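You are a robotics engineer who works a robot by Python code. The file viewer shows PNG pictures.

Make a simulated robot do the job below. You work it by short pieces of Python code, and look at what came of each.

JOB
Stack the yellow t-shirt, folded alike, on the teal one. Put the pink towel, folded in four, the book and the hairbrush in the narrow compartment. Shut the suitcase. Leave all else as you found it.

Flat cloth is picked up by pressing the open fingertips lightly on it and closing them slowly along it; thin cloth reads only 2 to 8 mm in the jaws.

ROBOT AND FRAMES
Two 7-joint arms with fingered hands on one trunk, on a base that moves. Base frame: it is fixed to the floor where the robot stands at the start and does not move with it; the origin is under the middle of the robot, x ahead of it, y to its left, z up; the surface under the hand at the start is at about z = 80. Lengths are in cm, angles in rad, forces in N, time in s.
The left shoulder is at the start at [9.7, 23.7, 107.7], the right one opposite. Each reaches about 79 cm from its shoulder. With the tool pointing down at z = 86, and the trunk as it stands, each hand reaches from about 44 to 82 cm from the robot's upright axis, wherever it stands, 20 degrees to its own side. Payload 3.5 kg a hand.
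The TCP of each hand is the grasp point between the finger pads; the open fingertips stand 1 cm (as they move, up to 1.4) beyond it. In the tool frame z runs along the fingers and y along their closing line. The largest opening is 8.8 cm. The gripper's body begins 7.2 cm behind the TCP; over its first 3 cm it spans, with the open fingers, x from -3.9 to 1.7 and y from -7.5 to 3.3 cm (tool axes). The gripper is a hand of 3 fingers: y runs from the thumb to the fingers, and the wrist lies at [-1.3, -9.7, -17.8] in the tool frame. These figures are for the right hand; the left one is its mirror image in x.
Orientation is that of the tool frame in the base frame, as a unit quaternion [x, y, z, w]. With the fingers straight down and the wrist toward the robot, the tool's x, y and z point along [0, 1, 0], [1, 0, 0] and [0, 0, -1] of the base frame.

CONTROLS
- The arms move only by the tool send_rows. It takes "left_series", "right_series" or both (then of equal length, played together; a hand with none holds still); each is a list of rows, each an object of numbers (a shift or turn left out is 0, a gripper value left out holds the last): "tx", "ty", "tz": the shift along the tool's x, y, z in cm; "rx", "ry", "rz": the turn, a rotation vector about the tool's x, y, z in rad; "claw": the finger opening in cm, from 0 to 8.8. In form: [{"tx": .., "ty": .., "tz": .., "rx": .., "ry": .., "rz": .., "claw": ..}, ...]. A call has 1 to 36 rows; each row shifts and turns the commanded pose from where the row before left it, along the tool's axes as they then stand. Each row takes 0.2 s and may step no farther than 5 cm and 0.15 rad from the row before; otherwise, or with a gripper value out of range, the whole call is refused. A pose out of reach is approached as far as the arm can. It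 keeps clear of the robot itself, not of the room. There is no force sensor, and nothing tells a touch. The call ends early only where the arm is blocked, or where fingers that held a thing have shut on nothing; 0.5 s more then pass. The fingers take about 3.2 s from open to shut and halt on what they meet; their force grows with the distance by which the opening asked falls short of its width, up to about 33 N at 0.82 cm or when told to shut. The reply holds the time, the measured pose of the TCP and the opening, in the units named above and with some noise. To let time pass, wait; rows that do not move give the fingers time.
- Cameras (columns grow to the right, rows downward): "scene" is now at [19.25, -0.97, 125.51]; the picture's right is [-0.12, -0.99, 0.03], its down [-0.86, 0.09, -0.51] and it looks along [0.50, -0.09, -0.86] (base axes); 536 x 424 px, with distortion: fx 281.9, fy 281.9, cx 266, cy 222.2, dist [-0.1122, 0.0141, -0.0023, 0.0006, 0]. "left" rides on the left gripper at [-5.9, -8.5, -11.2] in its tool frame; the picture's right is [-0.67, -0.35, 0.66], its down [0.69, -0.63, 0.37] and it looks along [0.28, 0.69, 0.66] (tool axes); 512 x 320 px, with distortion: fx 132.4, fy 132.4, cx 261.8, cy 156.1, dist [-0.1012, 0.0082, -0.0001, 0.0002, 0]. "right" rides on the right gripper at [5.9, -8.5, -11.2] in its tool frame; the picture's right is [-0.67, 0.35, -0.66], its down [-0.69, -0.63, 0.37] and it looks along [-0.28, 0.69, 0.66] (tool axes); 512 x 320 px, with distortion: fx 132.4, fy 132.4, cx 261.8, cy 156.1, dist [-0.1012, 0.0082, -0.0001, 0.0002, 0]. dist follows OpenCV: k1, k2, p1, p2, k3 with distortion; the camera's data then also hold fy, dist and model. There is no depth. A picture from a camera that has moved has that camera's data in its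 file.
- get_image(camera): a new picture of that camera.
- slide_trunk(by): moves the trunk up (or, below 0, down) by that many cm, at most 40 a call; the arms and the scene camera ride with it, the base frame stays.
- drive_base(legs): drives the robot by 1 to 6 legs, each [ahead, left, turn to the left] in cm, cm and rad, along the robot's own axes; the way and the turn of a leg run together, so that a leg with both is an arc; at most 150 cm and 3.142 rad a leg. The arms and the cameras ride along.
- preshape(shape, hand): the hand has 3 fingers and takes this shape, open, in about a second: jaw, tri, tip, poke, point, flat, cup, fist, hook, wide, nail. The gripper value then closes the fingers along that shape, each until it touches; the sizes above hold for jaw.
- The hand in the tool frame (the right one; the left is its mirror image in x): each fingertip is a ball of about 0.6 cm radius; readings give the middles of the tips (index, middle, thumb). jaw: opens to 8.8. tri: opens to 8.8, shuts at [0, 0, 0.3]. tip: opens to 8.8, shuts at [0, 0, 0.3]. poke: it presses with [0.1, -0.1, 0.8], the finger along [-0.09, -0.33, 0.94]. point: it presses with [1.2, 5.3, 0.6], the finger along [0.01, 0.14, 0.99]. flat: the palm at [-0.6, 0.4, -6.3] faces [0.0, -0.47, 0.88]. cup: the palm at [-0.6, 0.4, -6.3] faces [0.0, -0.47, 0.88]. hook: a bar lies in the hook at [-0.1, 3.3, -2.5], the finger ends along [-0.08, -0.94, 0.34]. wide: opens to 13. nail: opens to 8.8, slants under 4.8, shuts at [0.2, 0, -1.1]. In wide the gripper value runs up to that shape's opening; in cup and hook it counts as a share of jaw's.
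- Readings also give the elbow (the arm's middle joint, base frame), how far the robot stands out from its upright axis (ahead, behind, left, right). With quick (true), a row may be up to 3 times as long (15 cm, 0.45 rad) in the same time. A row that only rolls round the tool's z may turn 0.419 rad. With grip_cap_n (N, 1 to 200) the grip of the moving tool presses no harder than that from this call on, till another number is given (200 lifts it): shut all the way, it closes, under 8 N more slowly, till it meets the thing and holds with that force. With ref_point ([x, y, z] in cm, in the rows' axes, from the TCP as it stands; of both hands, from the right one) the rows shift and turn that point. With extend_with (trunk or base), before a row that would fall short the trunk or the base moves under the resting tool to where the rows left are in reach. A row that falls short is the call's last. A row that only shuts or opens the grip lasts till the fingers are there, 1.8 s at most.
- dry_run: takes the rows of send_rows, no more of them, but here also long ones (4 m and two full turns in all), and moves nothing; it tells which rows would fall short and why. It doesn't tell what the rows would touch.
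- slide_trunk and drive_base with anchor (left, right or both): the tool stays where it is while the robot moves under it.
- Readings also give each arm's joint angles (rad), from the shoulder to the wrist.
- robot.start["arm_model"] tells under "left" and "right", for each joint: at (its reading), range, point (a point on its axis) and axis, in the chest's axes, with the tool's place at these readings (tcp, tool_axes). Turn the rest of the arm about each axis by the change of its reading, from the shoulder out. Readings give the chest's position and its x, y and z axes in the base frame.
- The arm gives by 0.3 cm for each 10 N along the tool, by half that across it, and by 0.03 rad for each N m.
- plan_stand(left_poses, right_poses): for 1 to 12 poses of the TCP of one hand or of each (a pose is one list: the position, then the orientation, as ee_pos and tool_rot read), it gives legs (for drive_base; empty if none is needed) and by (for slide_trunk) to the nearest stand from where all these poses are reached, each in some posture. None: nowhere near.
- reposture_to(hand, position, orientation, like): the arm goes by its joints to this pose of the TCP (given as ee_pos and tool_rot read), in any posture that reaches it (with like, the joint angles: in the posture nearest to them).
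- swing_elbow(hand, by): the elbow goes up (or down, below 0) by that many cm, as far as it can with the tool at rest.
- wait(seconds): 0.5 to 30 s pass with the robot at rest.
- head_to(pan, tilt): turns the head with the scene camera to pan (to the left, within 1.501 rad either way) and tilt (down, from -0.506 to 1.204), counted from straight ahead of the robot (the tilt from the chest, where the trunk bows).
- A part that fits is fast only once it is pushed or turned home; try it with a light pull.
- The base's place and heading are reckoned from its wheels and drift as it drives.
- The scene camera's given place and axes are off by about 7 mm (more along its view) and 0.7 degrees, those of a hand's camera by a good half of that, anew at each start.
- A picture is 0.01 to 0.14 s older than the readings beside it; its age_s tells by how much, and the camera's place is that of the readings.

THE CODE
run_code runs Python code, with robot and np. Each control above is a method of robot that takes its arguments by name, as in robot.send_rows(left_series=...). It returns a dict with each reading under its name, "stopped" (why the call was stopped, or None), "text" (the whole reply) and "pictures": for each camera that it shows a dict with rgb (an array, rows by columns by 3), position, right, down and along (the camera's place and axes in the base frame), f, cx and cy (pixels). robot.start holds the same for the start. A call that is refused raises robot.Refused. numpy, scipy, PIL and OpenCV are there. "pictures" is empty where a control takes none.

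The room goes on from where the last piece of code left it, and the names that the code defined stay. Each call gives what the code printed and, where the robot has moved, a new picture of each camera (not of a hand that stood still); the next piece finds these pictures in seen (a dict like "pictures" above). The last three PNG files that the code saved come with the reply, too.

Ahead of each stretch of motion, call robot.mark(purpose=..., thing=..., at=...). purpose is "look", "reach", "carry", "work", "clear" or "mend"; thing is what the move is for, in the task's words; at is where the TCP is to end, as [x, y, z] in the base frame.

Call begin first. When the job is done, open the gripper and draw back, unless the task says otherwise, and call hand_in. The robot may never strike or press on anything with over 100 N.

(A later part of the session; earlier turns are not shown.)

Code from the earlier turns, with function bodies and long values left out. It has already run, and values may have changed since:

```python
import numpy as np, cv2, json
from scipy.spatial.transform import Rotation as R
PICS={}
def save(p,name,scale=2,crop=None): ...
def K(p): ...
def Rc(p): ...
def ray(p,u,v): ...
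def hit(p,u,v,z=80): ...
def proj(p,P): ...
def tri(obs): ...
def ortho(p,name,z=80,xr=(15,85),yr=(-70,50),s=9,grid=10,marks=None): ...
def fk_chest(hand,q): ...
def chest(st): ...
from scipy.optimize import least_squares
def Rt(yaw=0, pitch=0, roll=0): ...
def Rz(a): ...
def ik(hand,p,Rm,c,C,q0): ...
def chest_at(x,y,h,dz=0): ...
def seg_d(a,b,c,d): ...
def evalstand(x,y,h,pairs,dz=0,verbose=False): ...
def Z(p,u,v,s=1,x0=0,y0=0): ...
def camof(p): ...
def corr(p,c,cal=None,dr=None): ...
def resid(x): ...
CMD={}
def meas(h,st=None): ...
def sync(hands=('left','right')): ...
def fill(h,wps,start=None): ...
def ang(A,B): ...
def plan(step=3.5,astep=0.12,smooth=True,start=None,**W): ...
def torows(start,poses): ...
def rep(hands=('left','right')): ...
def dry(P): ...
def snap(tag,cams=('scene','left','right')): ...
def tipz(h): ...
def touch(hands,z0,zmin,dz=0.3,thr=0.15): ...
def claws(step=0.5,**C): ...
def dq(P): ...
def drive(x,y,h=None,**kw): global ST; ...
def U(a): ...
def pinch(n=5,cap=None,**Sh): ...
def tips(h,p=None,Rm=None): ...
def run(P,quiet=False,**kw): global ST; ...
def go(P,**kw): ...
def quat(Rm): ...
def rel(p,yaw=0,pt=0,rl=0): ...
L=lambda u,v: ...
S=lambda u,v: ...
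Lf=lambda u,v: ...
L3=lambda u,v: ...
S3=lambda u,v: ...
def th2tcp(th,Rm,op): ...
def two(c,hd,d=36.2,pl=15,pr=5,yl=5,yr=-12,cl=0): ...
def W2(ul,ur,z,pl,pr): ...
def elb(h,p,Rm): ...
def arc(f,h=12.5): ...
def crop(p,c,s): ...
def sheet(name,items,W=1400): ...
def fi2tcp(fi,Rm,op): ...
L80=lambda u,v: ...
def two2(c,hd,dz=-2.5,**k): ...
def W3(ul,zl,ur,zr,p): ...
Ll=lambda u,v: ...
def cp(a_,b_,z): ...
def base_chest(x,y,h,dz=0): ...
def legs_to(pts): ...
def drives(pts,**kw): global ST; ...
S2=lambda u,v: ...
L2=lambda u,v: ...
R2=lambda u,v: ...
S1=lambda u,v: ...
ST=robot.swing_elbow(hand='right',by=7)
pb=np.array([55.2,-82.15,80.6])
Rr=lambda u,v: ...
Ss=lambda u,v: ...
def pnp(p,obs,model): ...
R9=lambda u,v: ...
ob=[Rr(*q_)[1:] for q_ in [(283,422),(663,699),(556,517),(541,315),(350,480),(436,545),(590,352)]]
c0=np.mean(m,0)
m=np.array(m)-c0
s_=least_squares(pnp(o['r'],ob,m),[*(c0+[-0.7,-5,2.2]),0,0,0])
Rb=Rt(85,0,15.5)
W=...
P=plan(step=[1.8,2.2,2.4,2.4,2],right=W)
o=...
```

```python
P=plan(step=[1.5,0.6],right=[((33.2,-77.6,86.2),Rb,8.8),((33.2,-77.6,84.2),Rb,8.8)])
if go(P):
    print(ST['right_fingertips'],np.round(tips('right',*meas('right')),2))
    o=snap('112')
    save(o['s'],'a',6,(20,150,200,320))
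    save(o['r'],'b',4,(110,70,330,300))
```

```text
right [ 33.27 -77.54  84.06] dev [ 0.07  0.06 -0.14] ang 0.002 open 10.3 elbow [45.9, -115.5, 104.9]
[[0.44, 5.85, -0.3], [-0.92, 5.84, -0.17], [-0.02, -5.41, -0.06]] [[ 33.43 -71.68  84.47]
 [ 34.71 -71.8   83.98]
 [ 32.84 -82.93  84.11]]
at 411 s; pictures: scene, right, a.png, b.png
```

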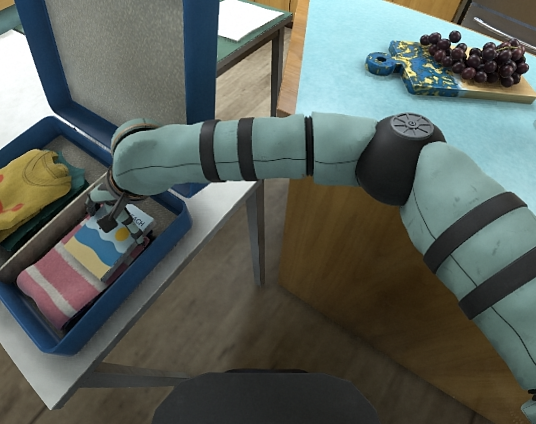

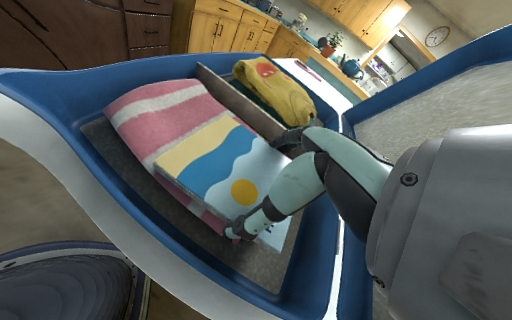

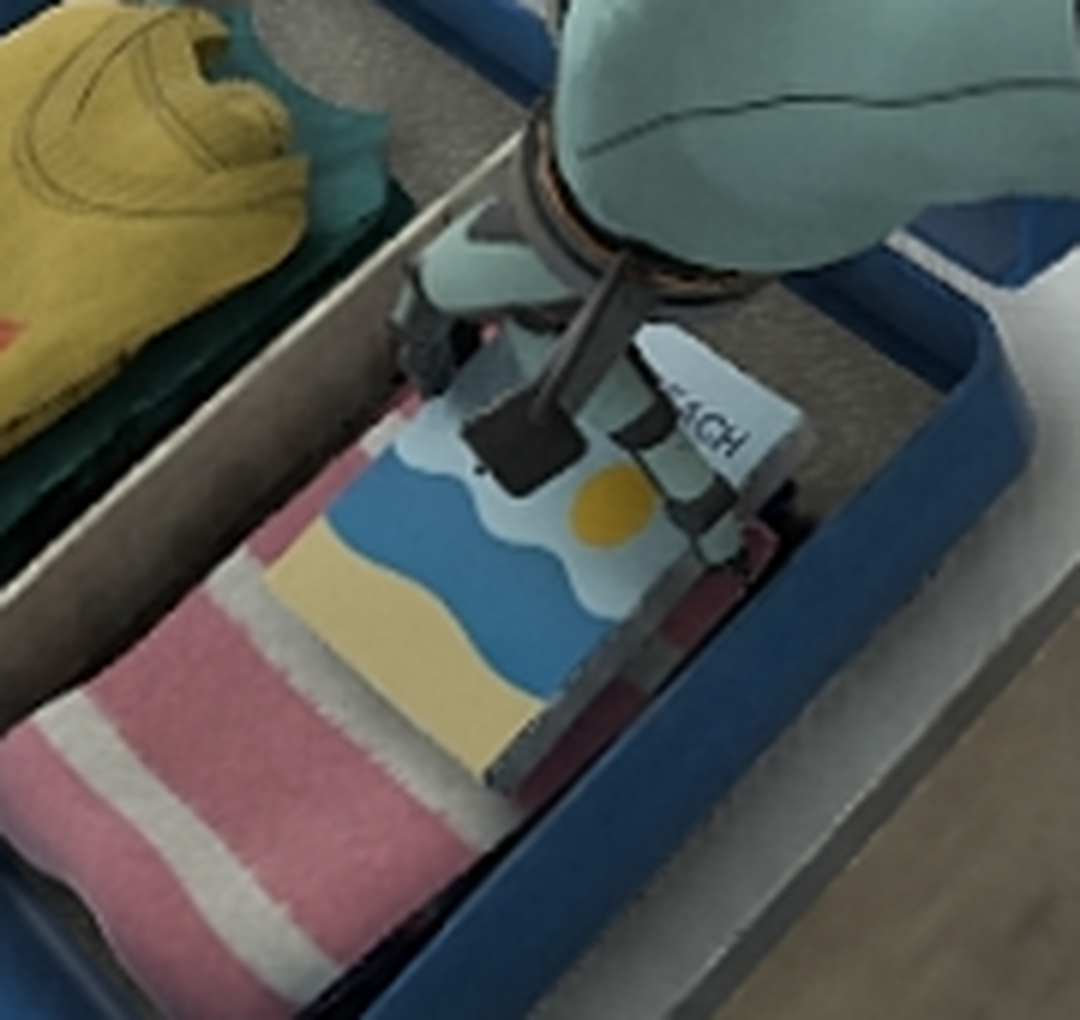

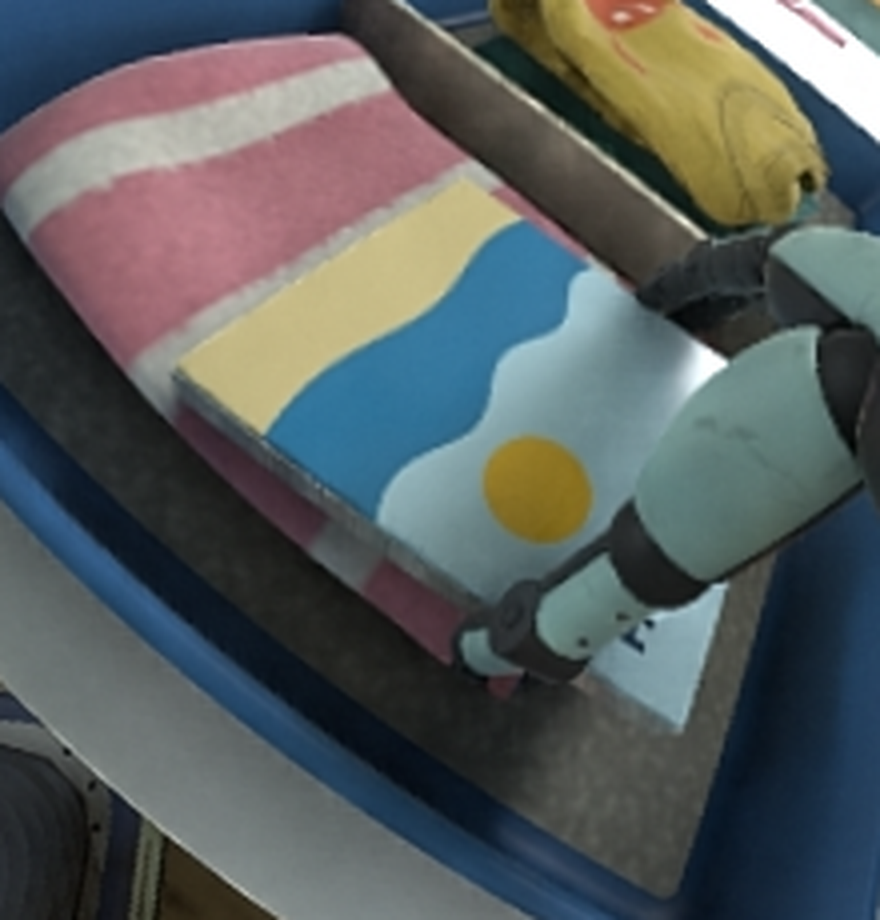

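```python
p0=np.array([33.0,-77.5,83.5])
P=plan(step=0.5,right=[(p0,Rb,8.8)]);run(P)
robot.mark(purpose='clear',thing='book',at=[30,-90,100])
P=claws(0.7,right=11.9);P['right']+=[P['right'][-1]]*2
run(P)
P=plan(step=[1.2,2,3],right=[(p0+[0.3,0,3],Rb,11.9),(p0+[0,-1,9],Rt(83,0,12),11.9),((30,-92,100),Rt(65,0,3),11.9)])
go(P)
o=snap('113')
save(o['s'],'a',5,(0,130,220,360))
save(o['l'],'b',3,(200,60,512,320))
```

```text
right [ 33.06 -77.4   83.43] dev [ 0.06  0.1  -0.07] ang 0.002 open 10.3 elbow [45.6, -115.3, 104.5]
right [ 33.02 -77.39  83.44] dev [ 0.02  0.11 -0.06] ang 0.002 open 11.88 elbow [45.6, -115.3, 104.5]
right [ 29.96 -92.    99.93] dev [-0.04  0.   -0.07] ang 0.005 open 11.88 elbow [46.2, -122.7, 125.1]
at 416 s; pictures: scene, right, a.png, b.png
```

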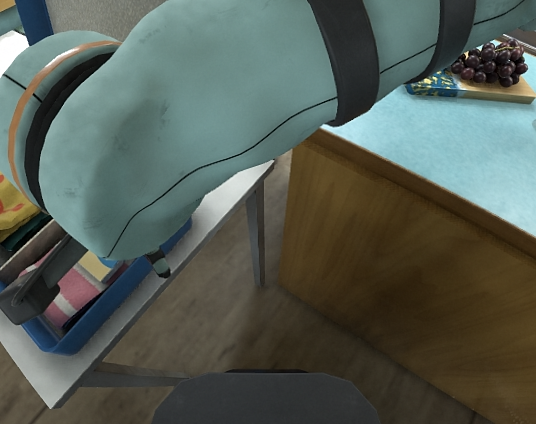

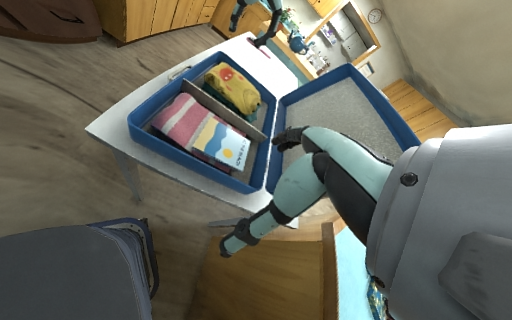

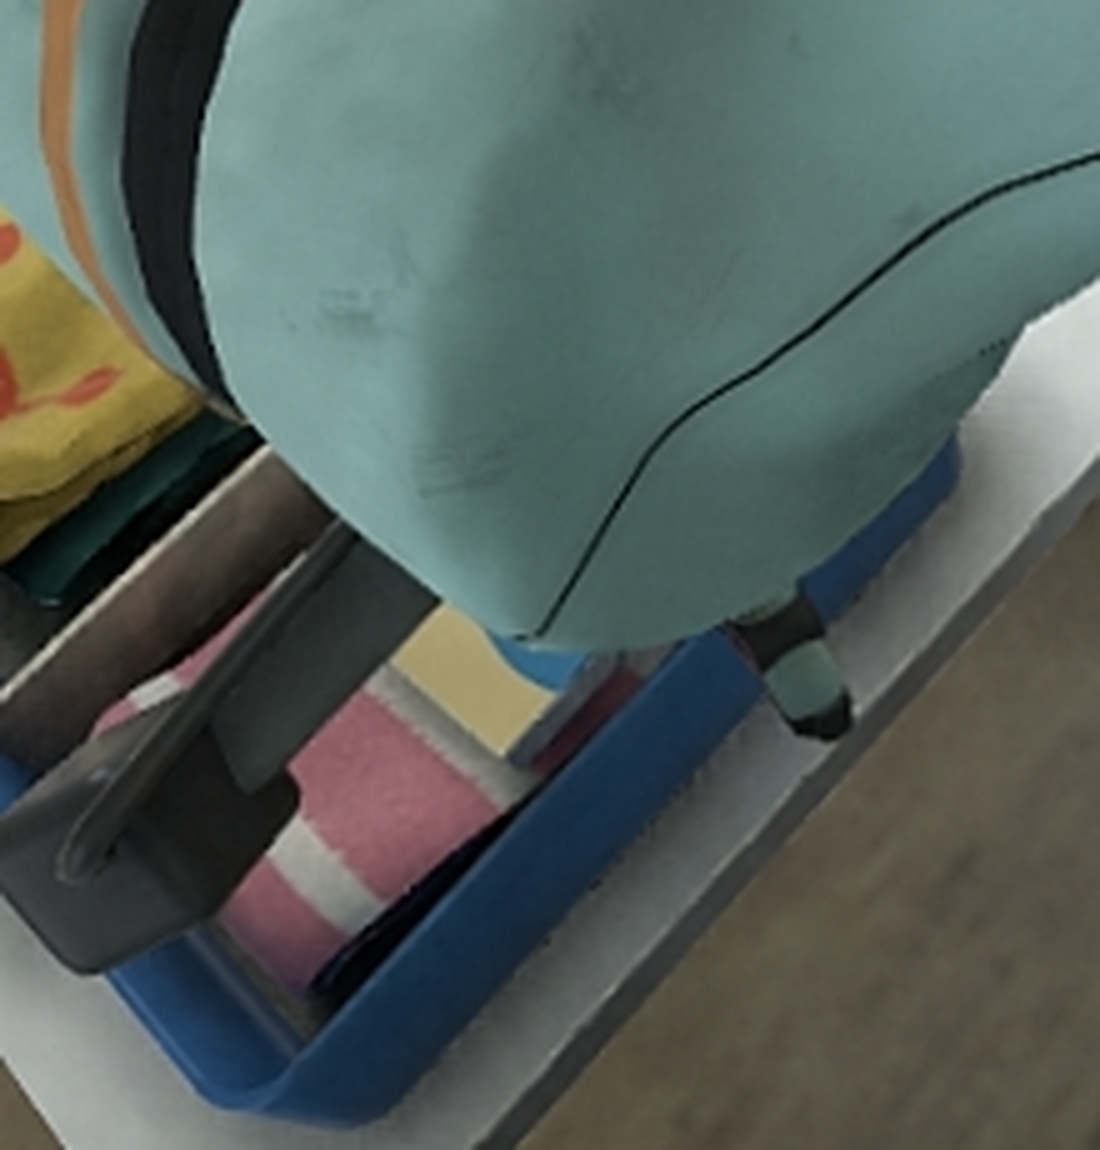

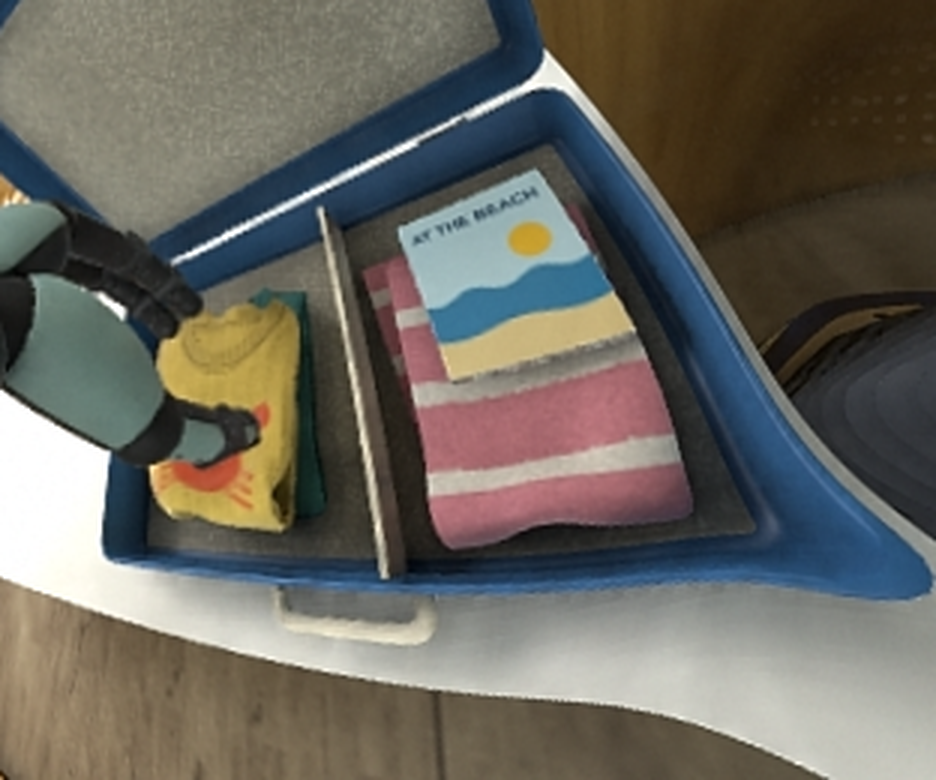

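```python
robot.mark(purpose='reach',thing='hairbrush',at=[41,21,82])
pr,Rr_=rel((40,-28,102),35,0);pl,Rl_=rel((41,27,102),-40,0)
P=plan(step=4,right=[(pr,Rr_,8.0)],left=[(pl,Rl_,5.5)])
if go(P):
    ST=robot.preshape(shape='jaw',hand='right');CMD['right']=(CMD['right'][0],CMD['right'][1],8.8)
    drives([(-23,-110,0.1),(-24,-45,0.0),(-9,2,0.0)])
    ST=robot.head_to(pan=0.3,tilt=0.8)
    rep()
    o=snap('114')
    save(o['s'],'a',2)
    ortho(o['s'],'b',81.5,(22,58),(5,37),25,2)
    save(o['l'],'c',2)
```

```text
right [  52.6  -128.02  101.88] dev [-0.03 -0.06 -0.12] ang 0.004 open 8.02 elbow [44.5, -156.5, 98.9]
left [ 31.14 -77.35 101.91] dev [ 0.07  0.   -0.09] ang 0.002 open 5.54 elbow [3.8, -63.9, 99.7]
None [-7.43, 0.16, -0.009]
left [ 33.28  27.12 101.95] dev [-0.02 -0.08  0.03] ang 0.000 open 5.54 elbow [14.0, 50.7, 99.8]
right [ 31.94 -27.85 101.91] dev [-0.04 -0.08 -0.01] ang 0.003 open 8.05 elbow [12.8, -50.5, 99.1]
at 431 s; pictures: scene, right, left, a.png, b.png, c.png
```

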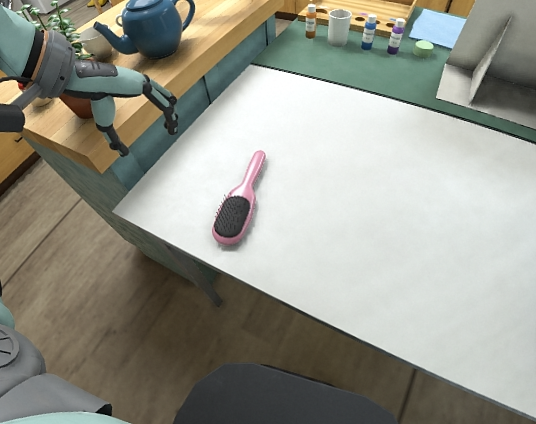

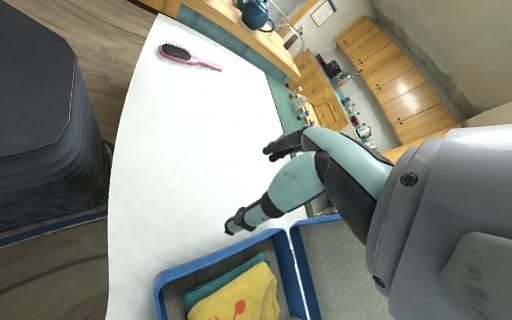

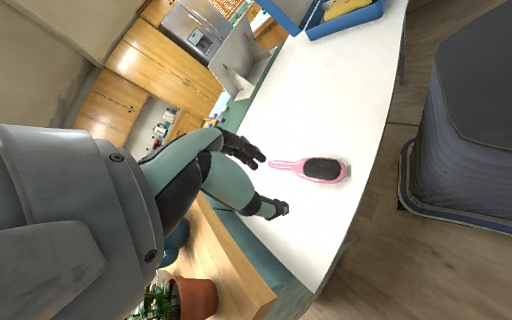

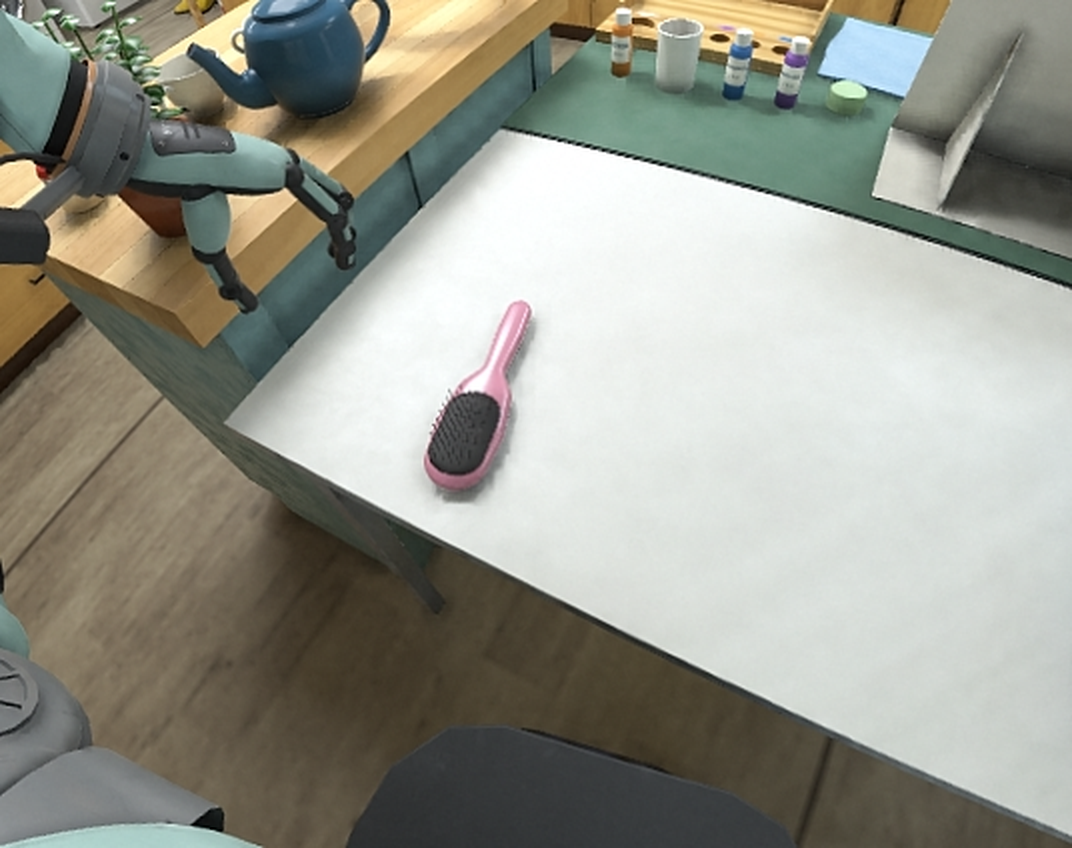

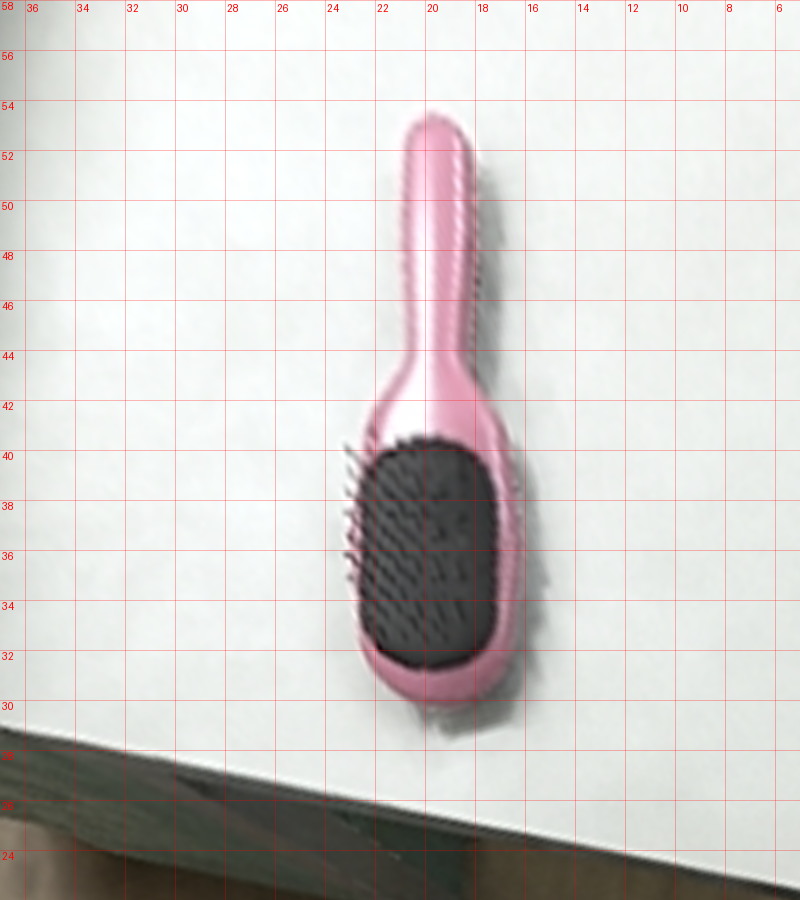

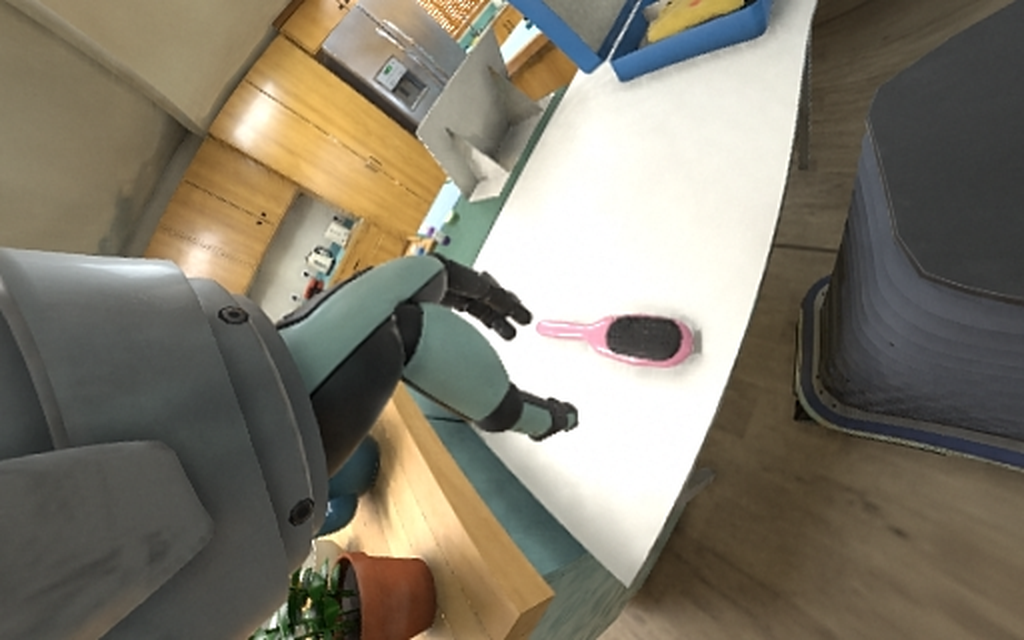

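```python
S2=lambda u,v:Z(o['s'],u,v,2);L2=lambda u,v:Z(o['l'],u,v,2)
print('counter corner',tri([S2(207,320),L2(553,597)]),tri([S2(203,347),L2(530,637)]))
print('tip',tri([S2(522,301),L2(537,328),(o['r'],221.5,70)]))
print('head end',tri([S2(450,491),L2(693,345),(o['r'],158.5,50)]))
save(o['r'],'a',12,(150,30,230,85))
save(o['l'],'b',10,(260,145,360,195))
sheet('c',[('r76',(95,25,225,130),6),('r72',(30,0,240,120),5)],1400)
```

```text
counter corner (array([34.27323125, 43.52105236, 92.00505319]), [6.9, 8.6]) (array([50.19572884, 75.82349224, 62.41169785]), [3.0, 2.8])
tip (array([53.69149207, 19.62283386, 80.84304485]), [1.5, 0.4, 0.8])
head end (array([30.0348346 , 19.44565704, 80.6152166 ]), [0.6, 0.9, 0.7])
at 431 s; pictures: a.png, b.png, c.png
```

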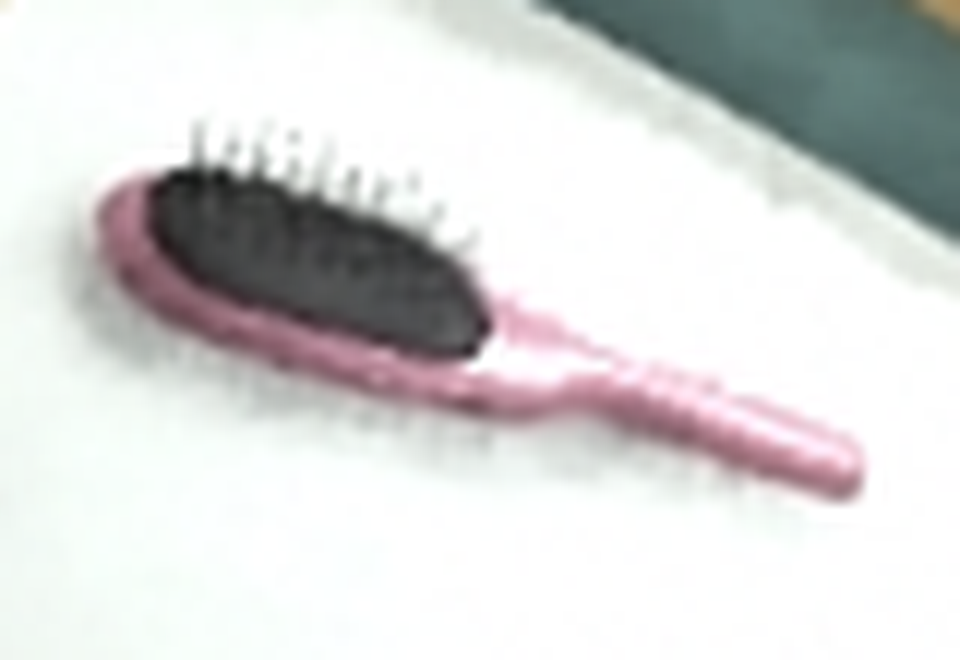

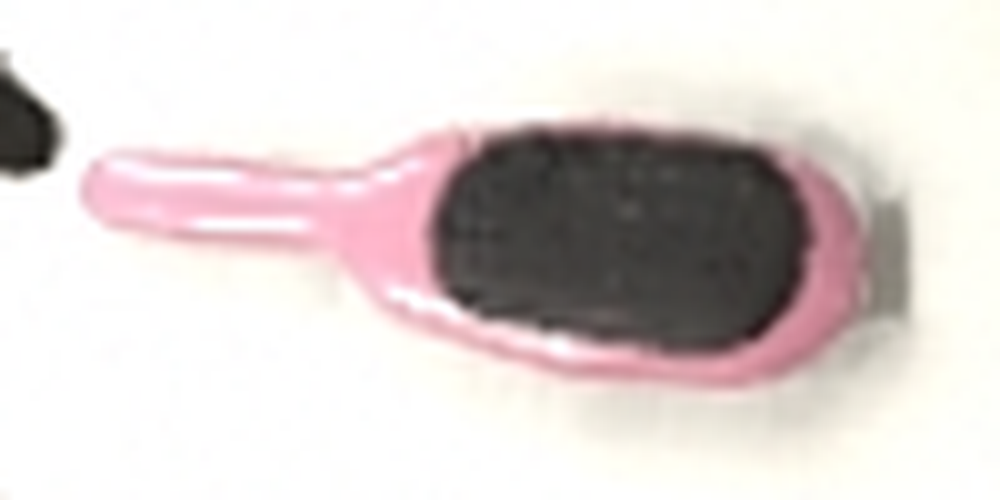

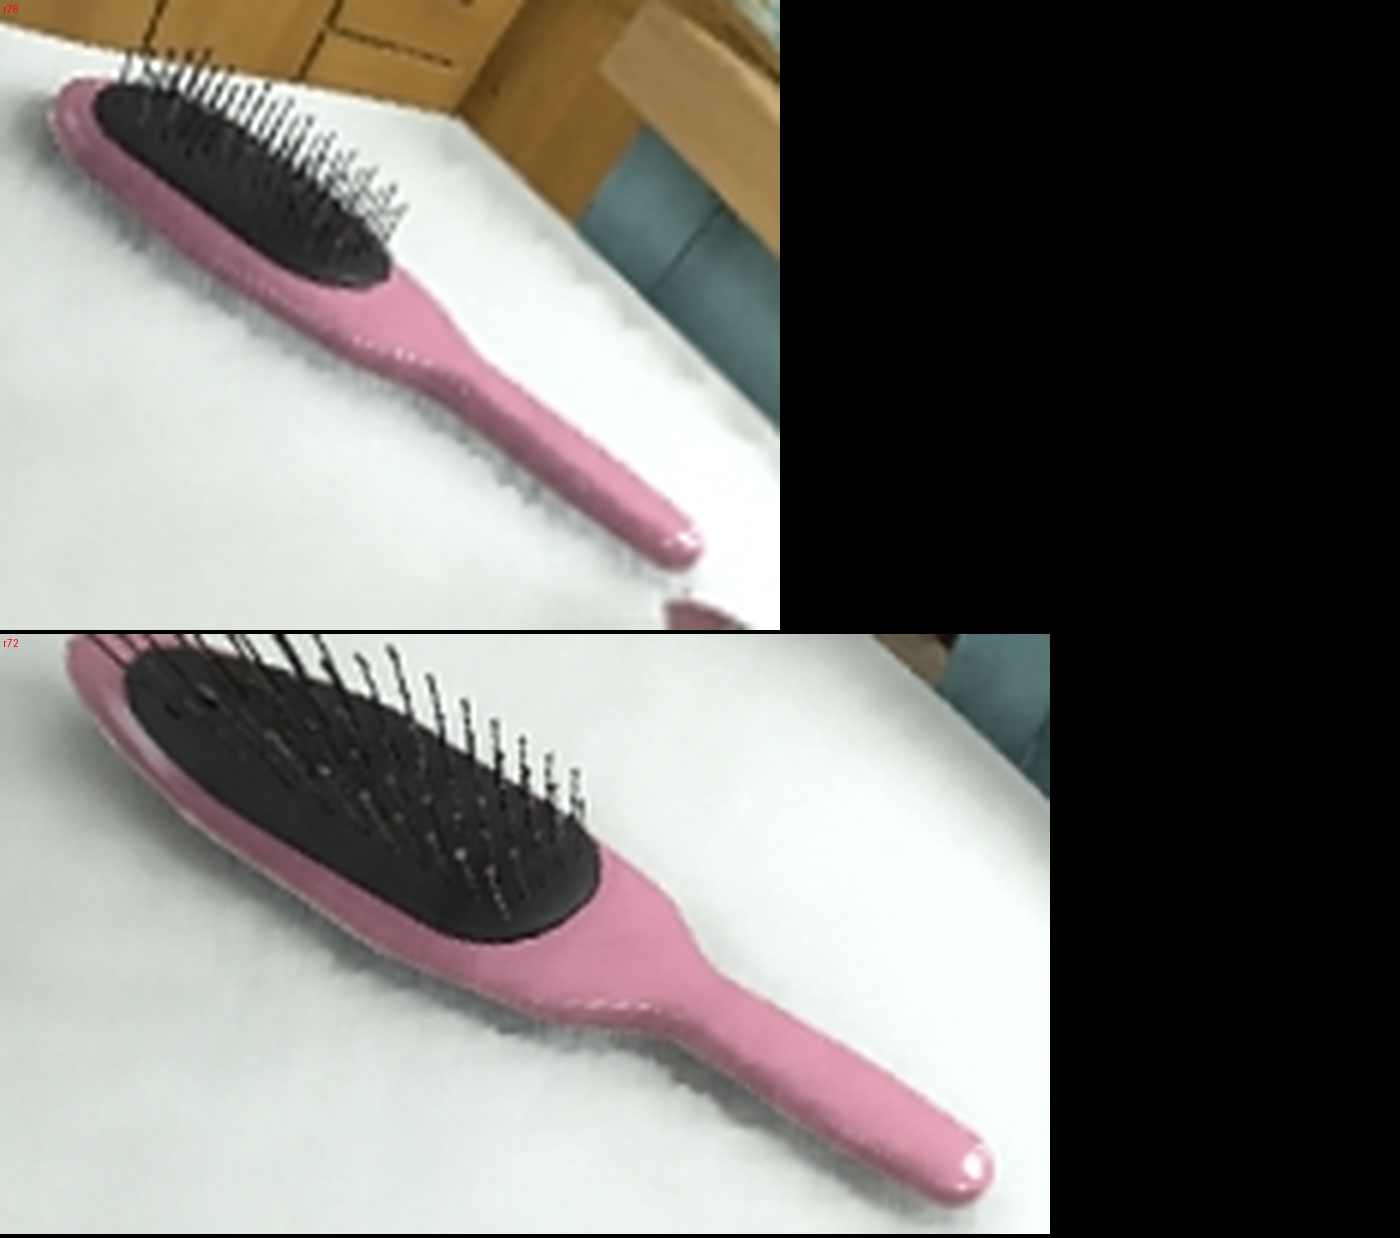

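```python
robot.mark(purpose='reach',thing='hairbrush',at=[38.7,19.5,81.1])
Rh=Rt(-90,0)
P=plan(step=[3,2],left=[((37.5,21,93),Rt(-78,0),8.2),((38.7,19.55,86),Rh,8.6)])
if go(P):
    o=snap('115')
    save(o['l'],'b',3,(200,60,512,320))
    ortho(o['l'],'a',80.9,(26,56),(9,30),28,2)
```

```text
left [38.65 19.41 86.04] dev [-0.05 -0.14  0.04] ang 0.003 open 8.5 elbow [18.6, 39.0, 87.1]
at 434 s; pictures: scene, left, b.png, a.png
```

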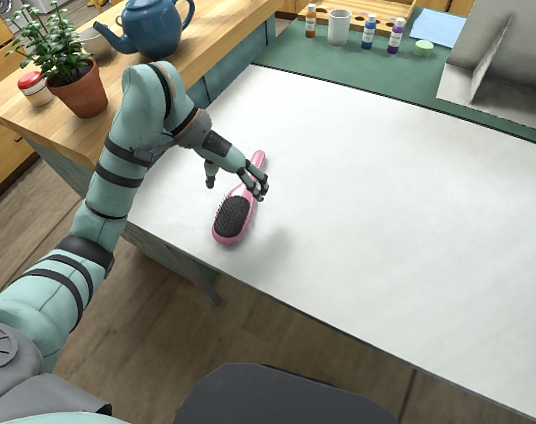

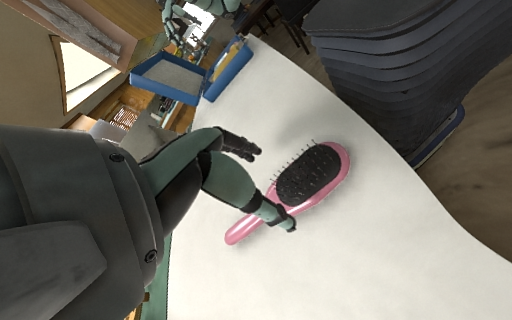

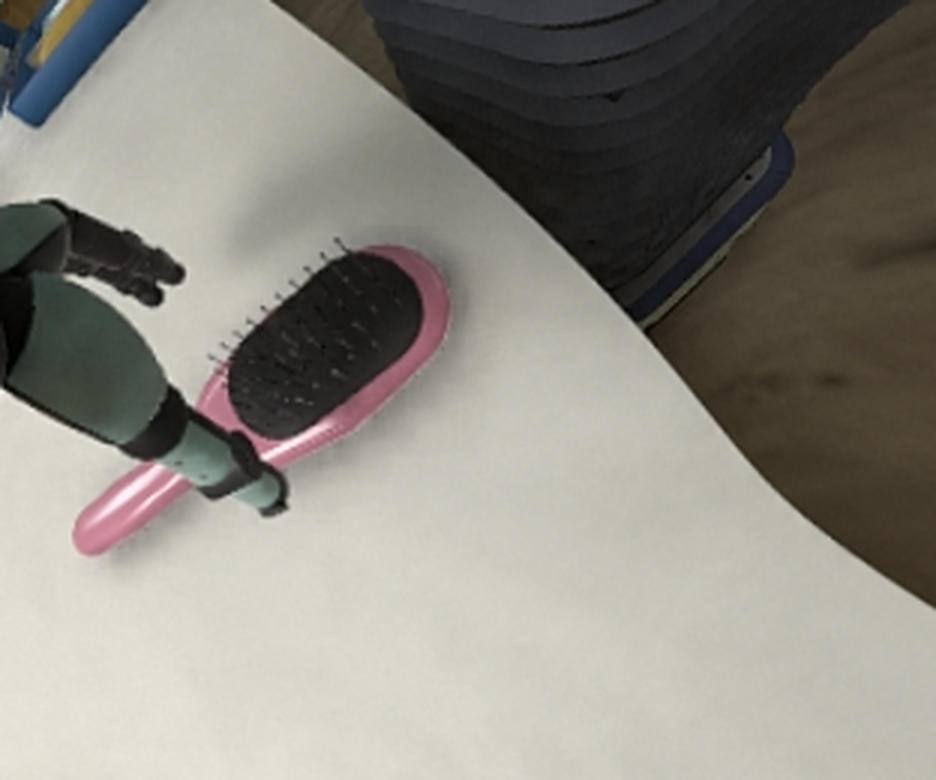

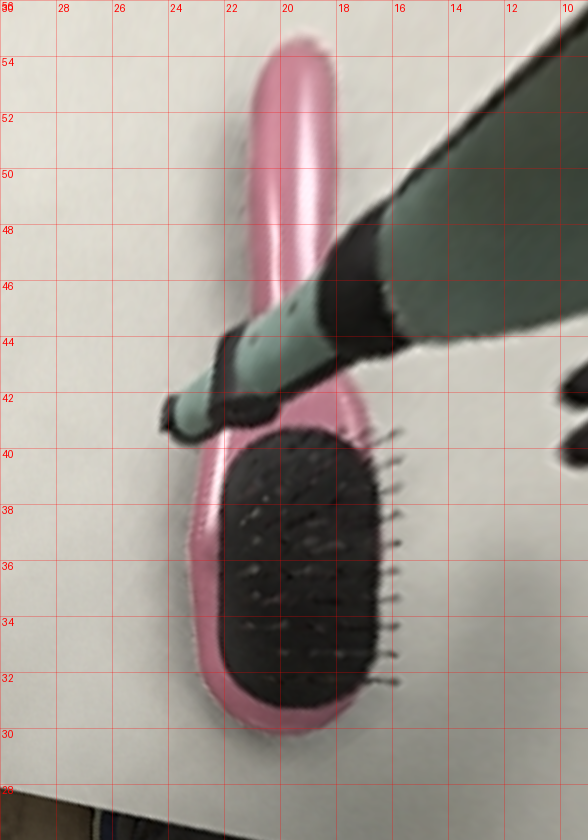

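```python
rep()
o=snap('116',['scene','left'])
save(o['s'],'a',2)
save(o['l'],'b',2)
print(CMD)
```

```text
left [38.65 19.41 86.04] dev [-0.05 -0.14  0.04] ang 0.003 open 8.5 elbow [18.6, 39.0, 87.1]
right [ 31.93 -27.89 101.92] dev [-0.05 -0.12  0.  ] ang 0.003 open 8.05 elbow [12.8, -50.6, 99.1]
{'left': (array([38.7 , 19.55, 86.  ]), array([[ 1.00000000e+00,  1.94289029e-16,  0.00000000e+00],
       [ 1.94289029e-16, -1.00000000e+00,  0.00000000e+00],
       [ 0.00000000e+00,  0.00000000e+00, -1.00000000e+00]]), np.float64(8.6)), 'right': (array([ 31.98, -27.77, 101.92]), array([[-5.70988006e-01,  8.20956486e-01,  1.77312416e-03],
       [ 8.20956486e-01,  5.70990008e-01, -9.26587456e-04],
       [-1.77312416e-03,  9.26587456e-04, -9.99997999e-01]]), 8.8)}
at 436 s; pictures: a.png, b.png
```

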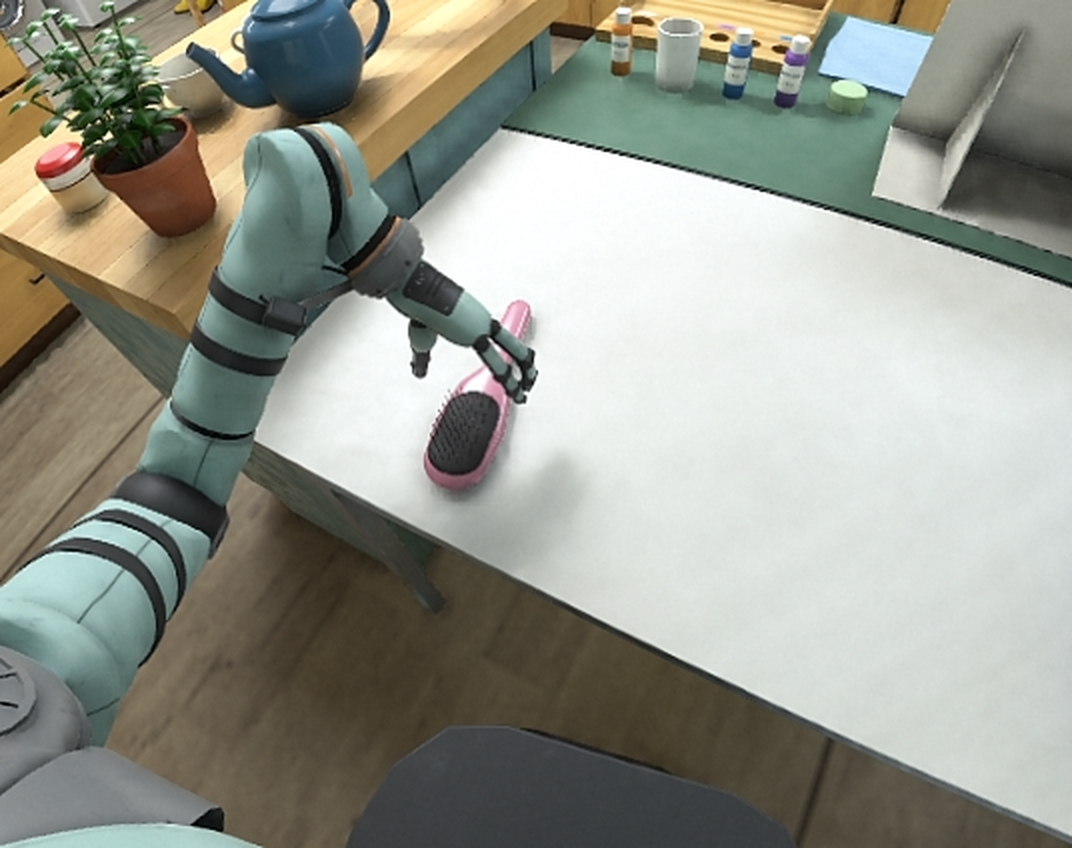

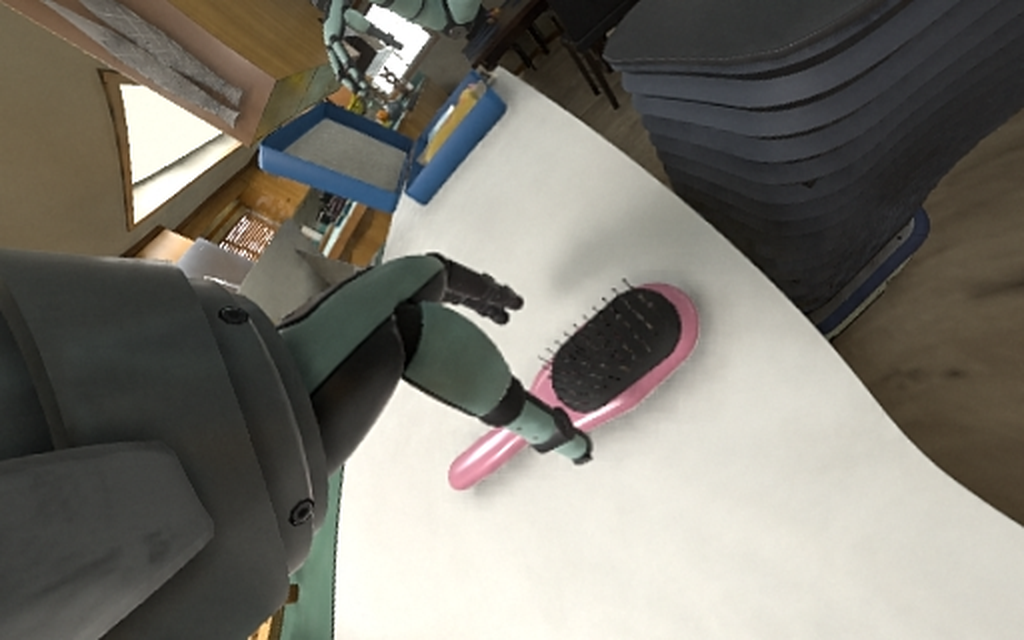

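```python
robot.mark(purpose='reach',thing='hairbrush',at=[38.7,19.75,81.1])
ST=robot.swing_elbow(hand='left',by=10)
print(ST['text'][:300])
rep(['left'])
o=snap('117',['scene','left'])
save(o['s'],'a',2)
save(o['l'],'b',2)
ortho(o['l'],'c',81.0,(25,58),(8,32),25,2)
```

```text
clock: 437.6
left_ee_pos: [38.63, 19.44, 85.99]
left_tool_rot: [1.0, 0.0, 0.0, -0.002]
left_opening: 8.5
left_shape: jaw
left_fingertips: [[-0.51, 4.8, 0.26], [1.0, 4.89, 0.27], [-0.02, -4.88, 0.28]]
left_joint angles: [0.838, 1.086, -0.454, 1.932, 2.201, -1.63, -0.264]
left_elbow: [18.4, 47.2, 97.2
left [38.63 19.44 85.99] dev [-0.07 -0.11 -0.01] ang 0.004 open 8.5 elbow [18.4, 47.2, 97.2]
at 438 s; pictures: scene, a.png, b.png, c.png
```

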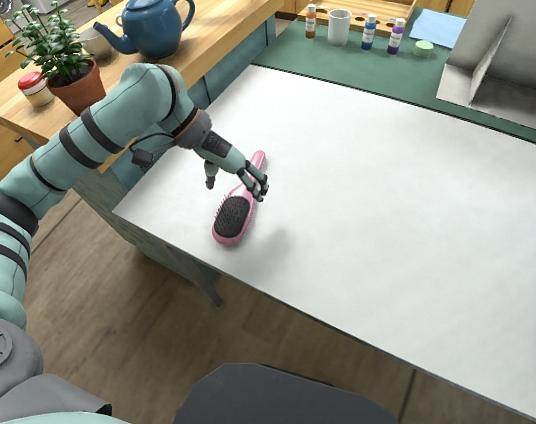

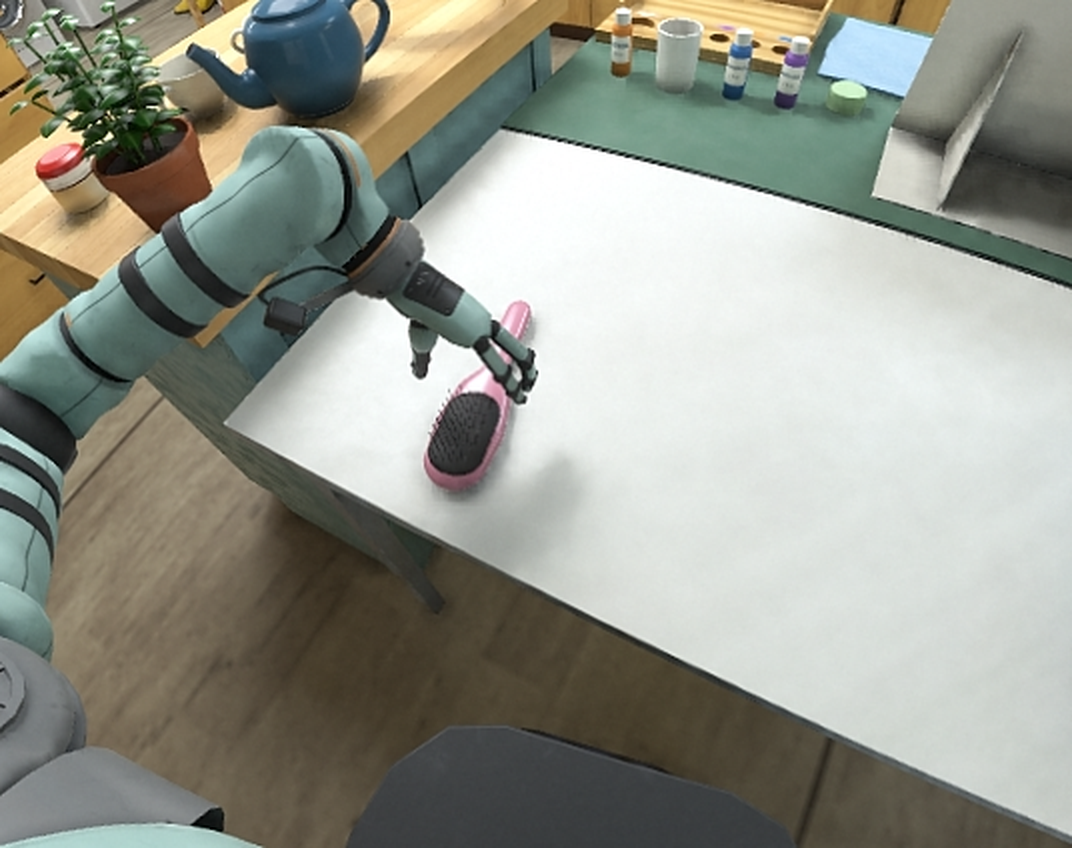

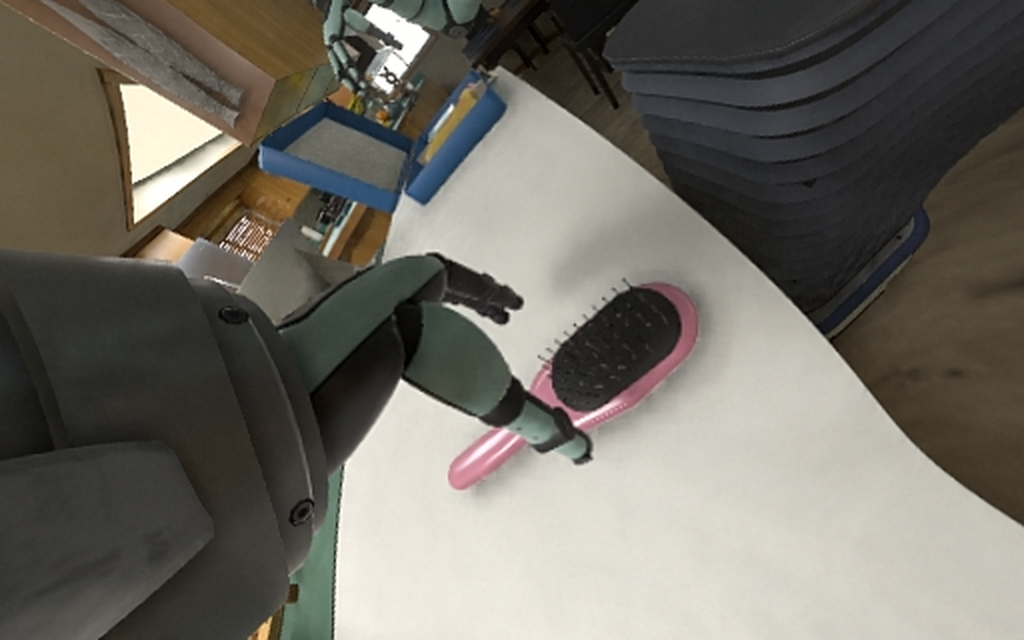

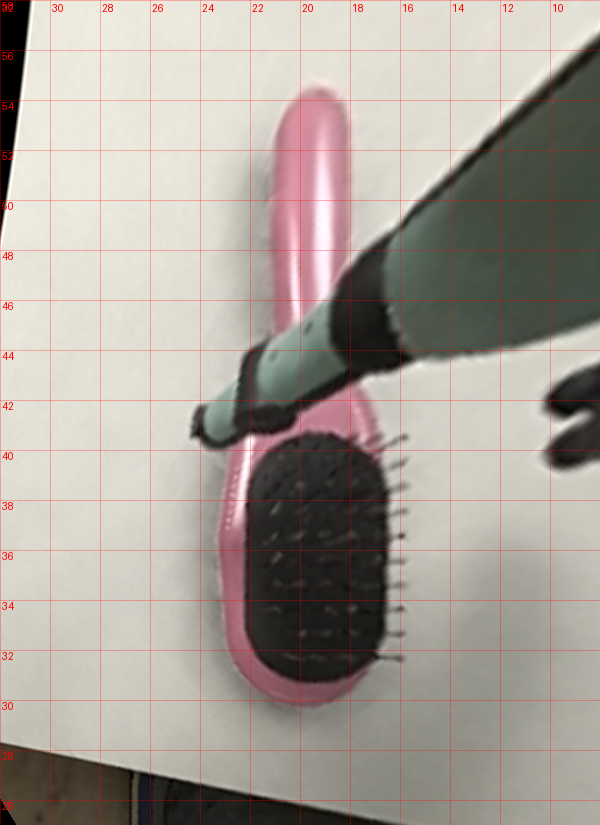

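```python
print(hit(o['s'],190/2,335/2,92), hit(o['s'],203/2,345/2,88))
Rh=Rt(-90,0)
P=plan(step=2.0,left=[(np.array([38.5,19.95,81.15]),Rh,8.6)])
ok=go(P)
rep(['left'])
o=snap('118',['scene','left'])
save(o['s'],'a',4,crop=(170,130,300,260))
save(o['l'],'b',2)
```

```text
[33.44598883 43.51805074 92.        ] [35.21085481 46.03470563 88.        ]
left [38.48 19.9  81.15] dev [-0.02 -0.05  0.  ] ang 0.002 open 8.5 elbow [16.89, 46.8, 94.5]
left [38.48 19.9  81.15] dev [-0.02 -0.05  0.  ] ang 0.002 open 8.5 elbow [16.89, 46.8, 94.5]
at 441 s; pictures: scene, left, a.png, b.png
```

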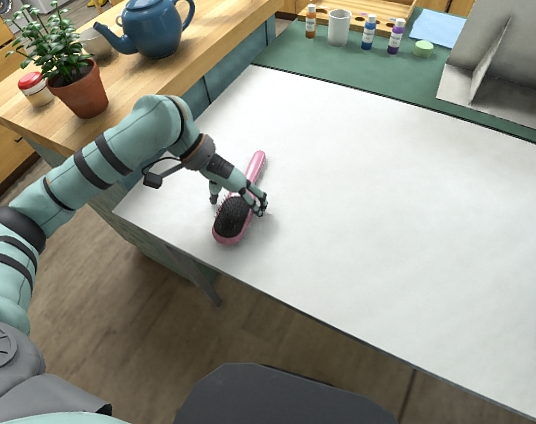

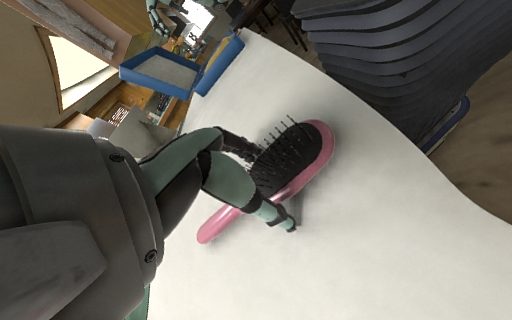

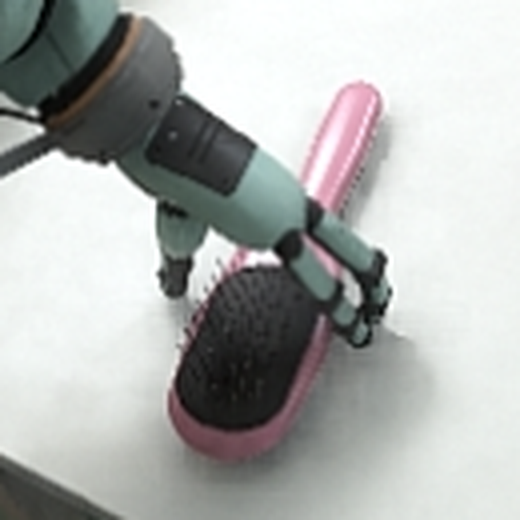

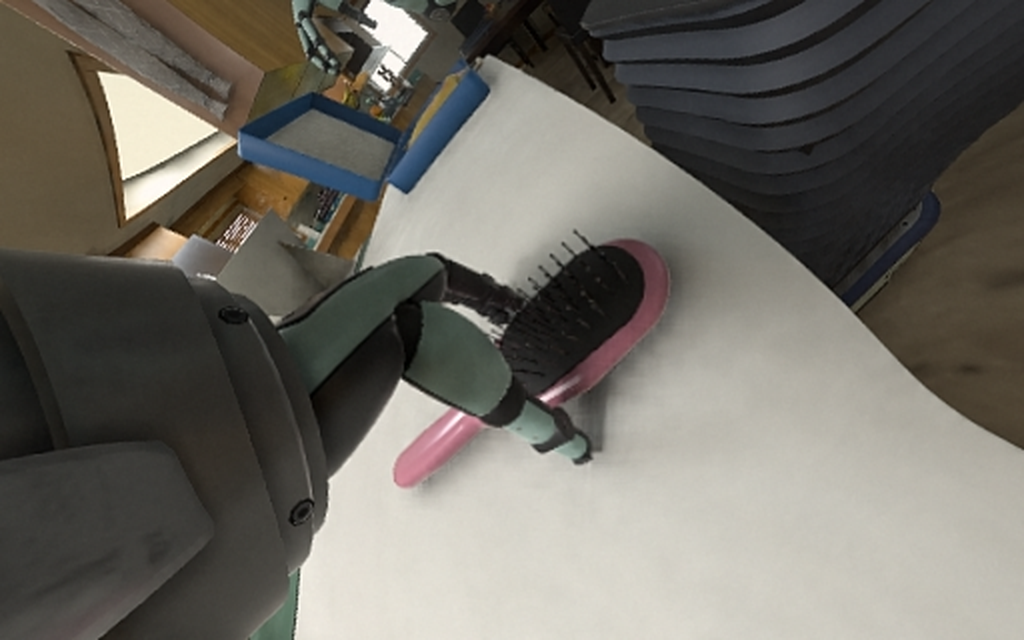

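```python
ST=robot.send_rows(left_series=[{'claw':4.5},{'claw':4.5}],grip_cap_n=20)
CMD['left']=(CMD['left'][0],CMD['left'][1],4.5)
print(ST['stopped'],ST['left_opening'],ST['left_fingertips'])
rep(['left'])
o=snap('119',['scene','left'])
save(o['s'],'a',4,crop=(170,130,300,260))
save(o['l'],'b',2)
```

```text
None 5.68 [[-0.55, 3.47, 0.29], [0.85, 3.37, 0.22], [-0.03, -3.48, 0.31]]
left [38.48 19.85 81.12] dev [-0.02 -0.1  -0.03] ang 0.002 open 5.68 elbow [17.0, 46.8, 94.5]
at 445 s; pictures: scene, left, a.png, b.png
```

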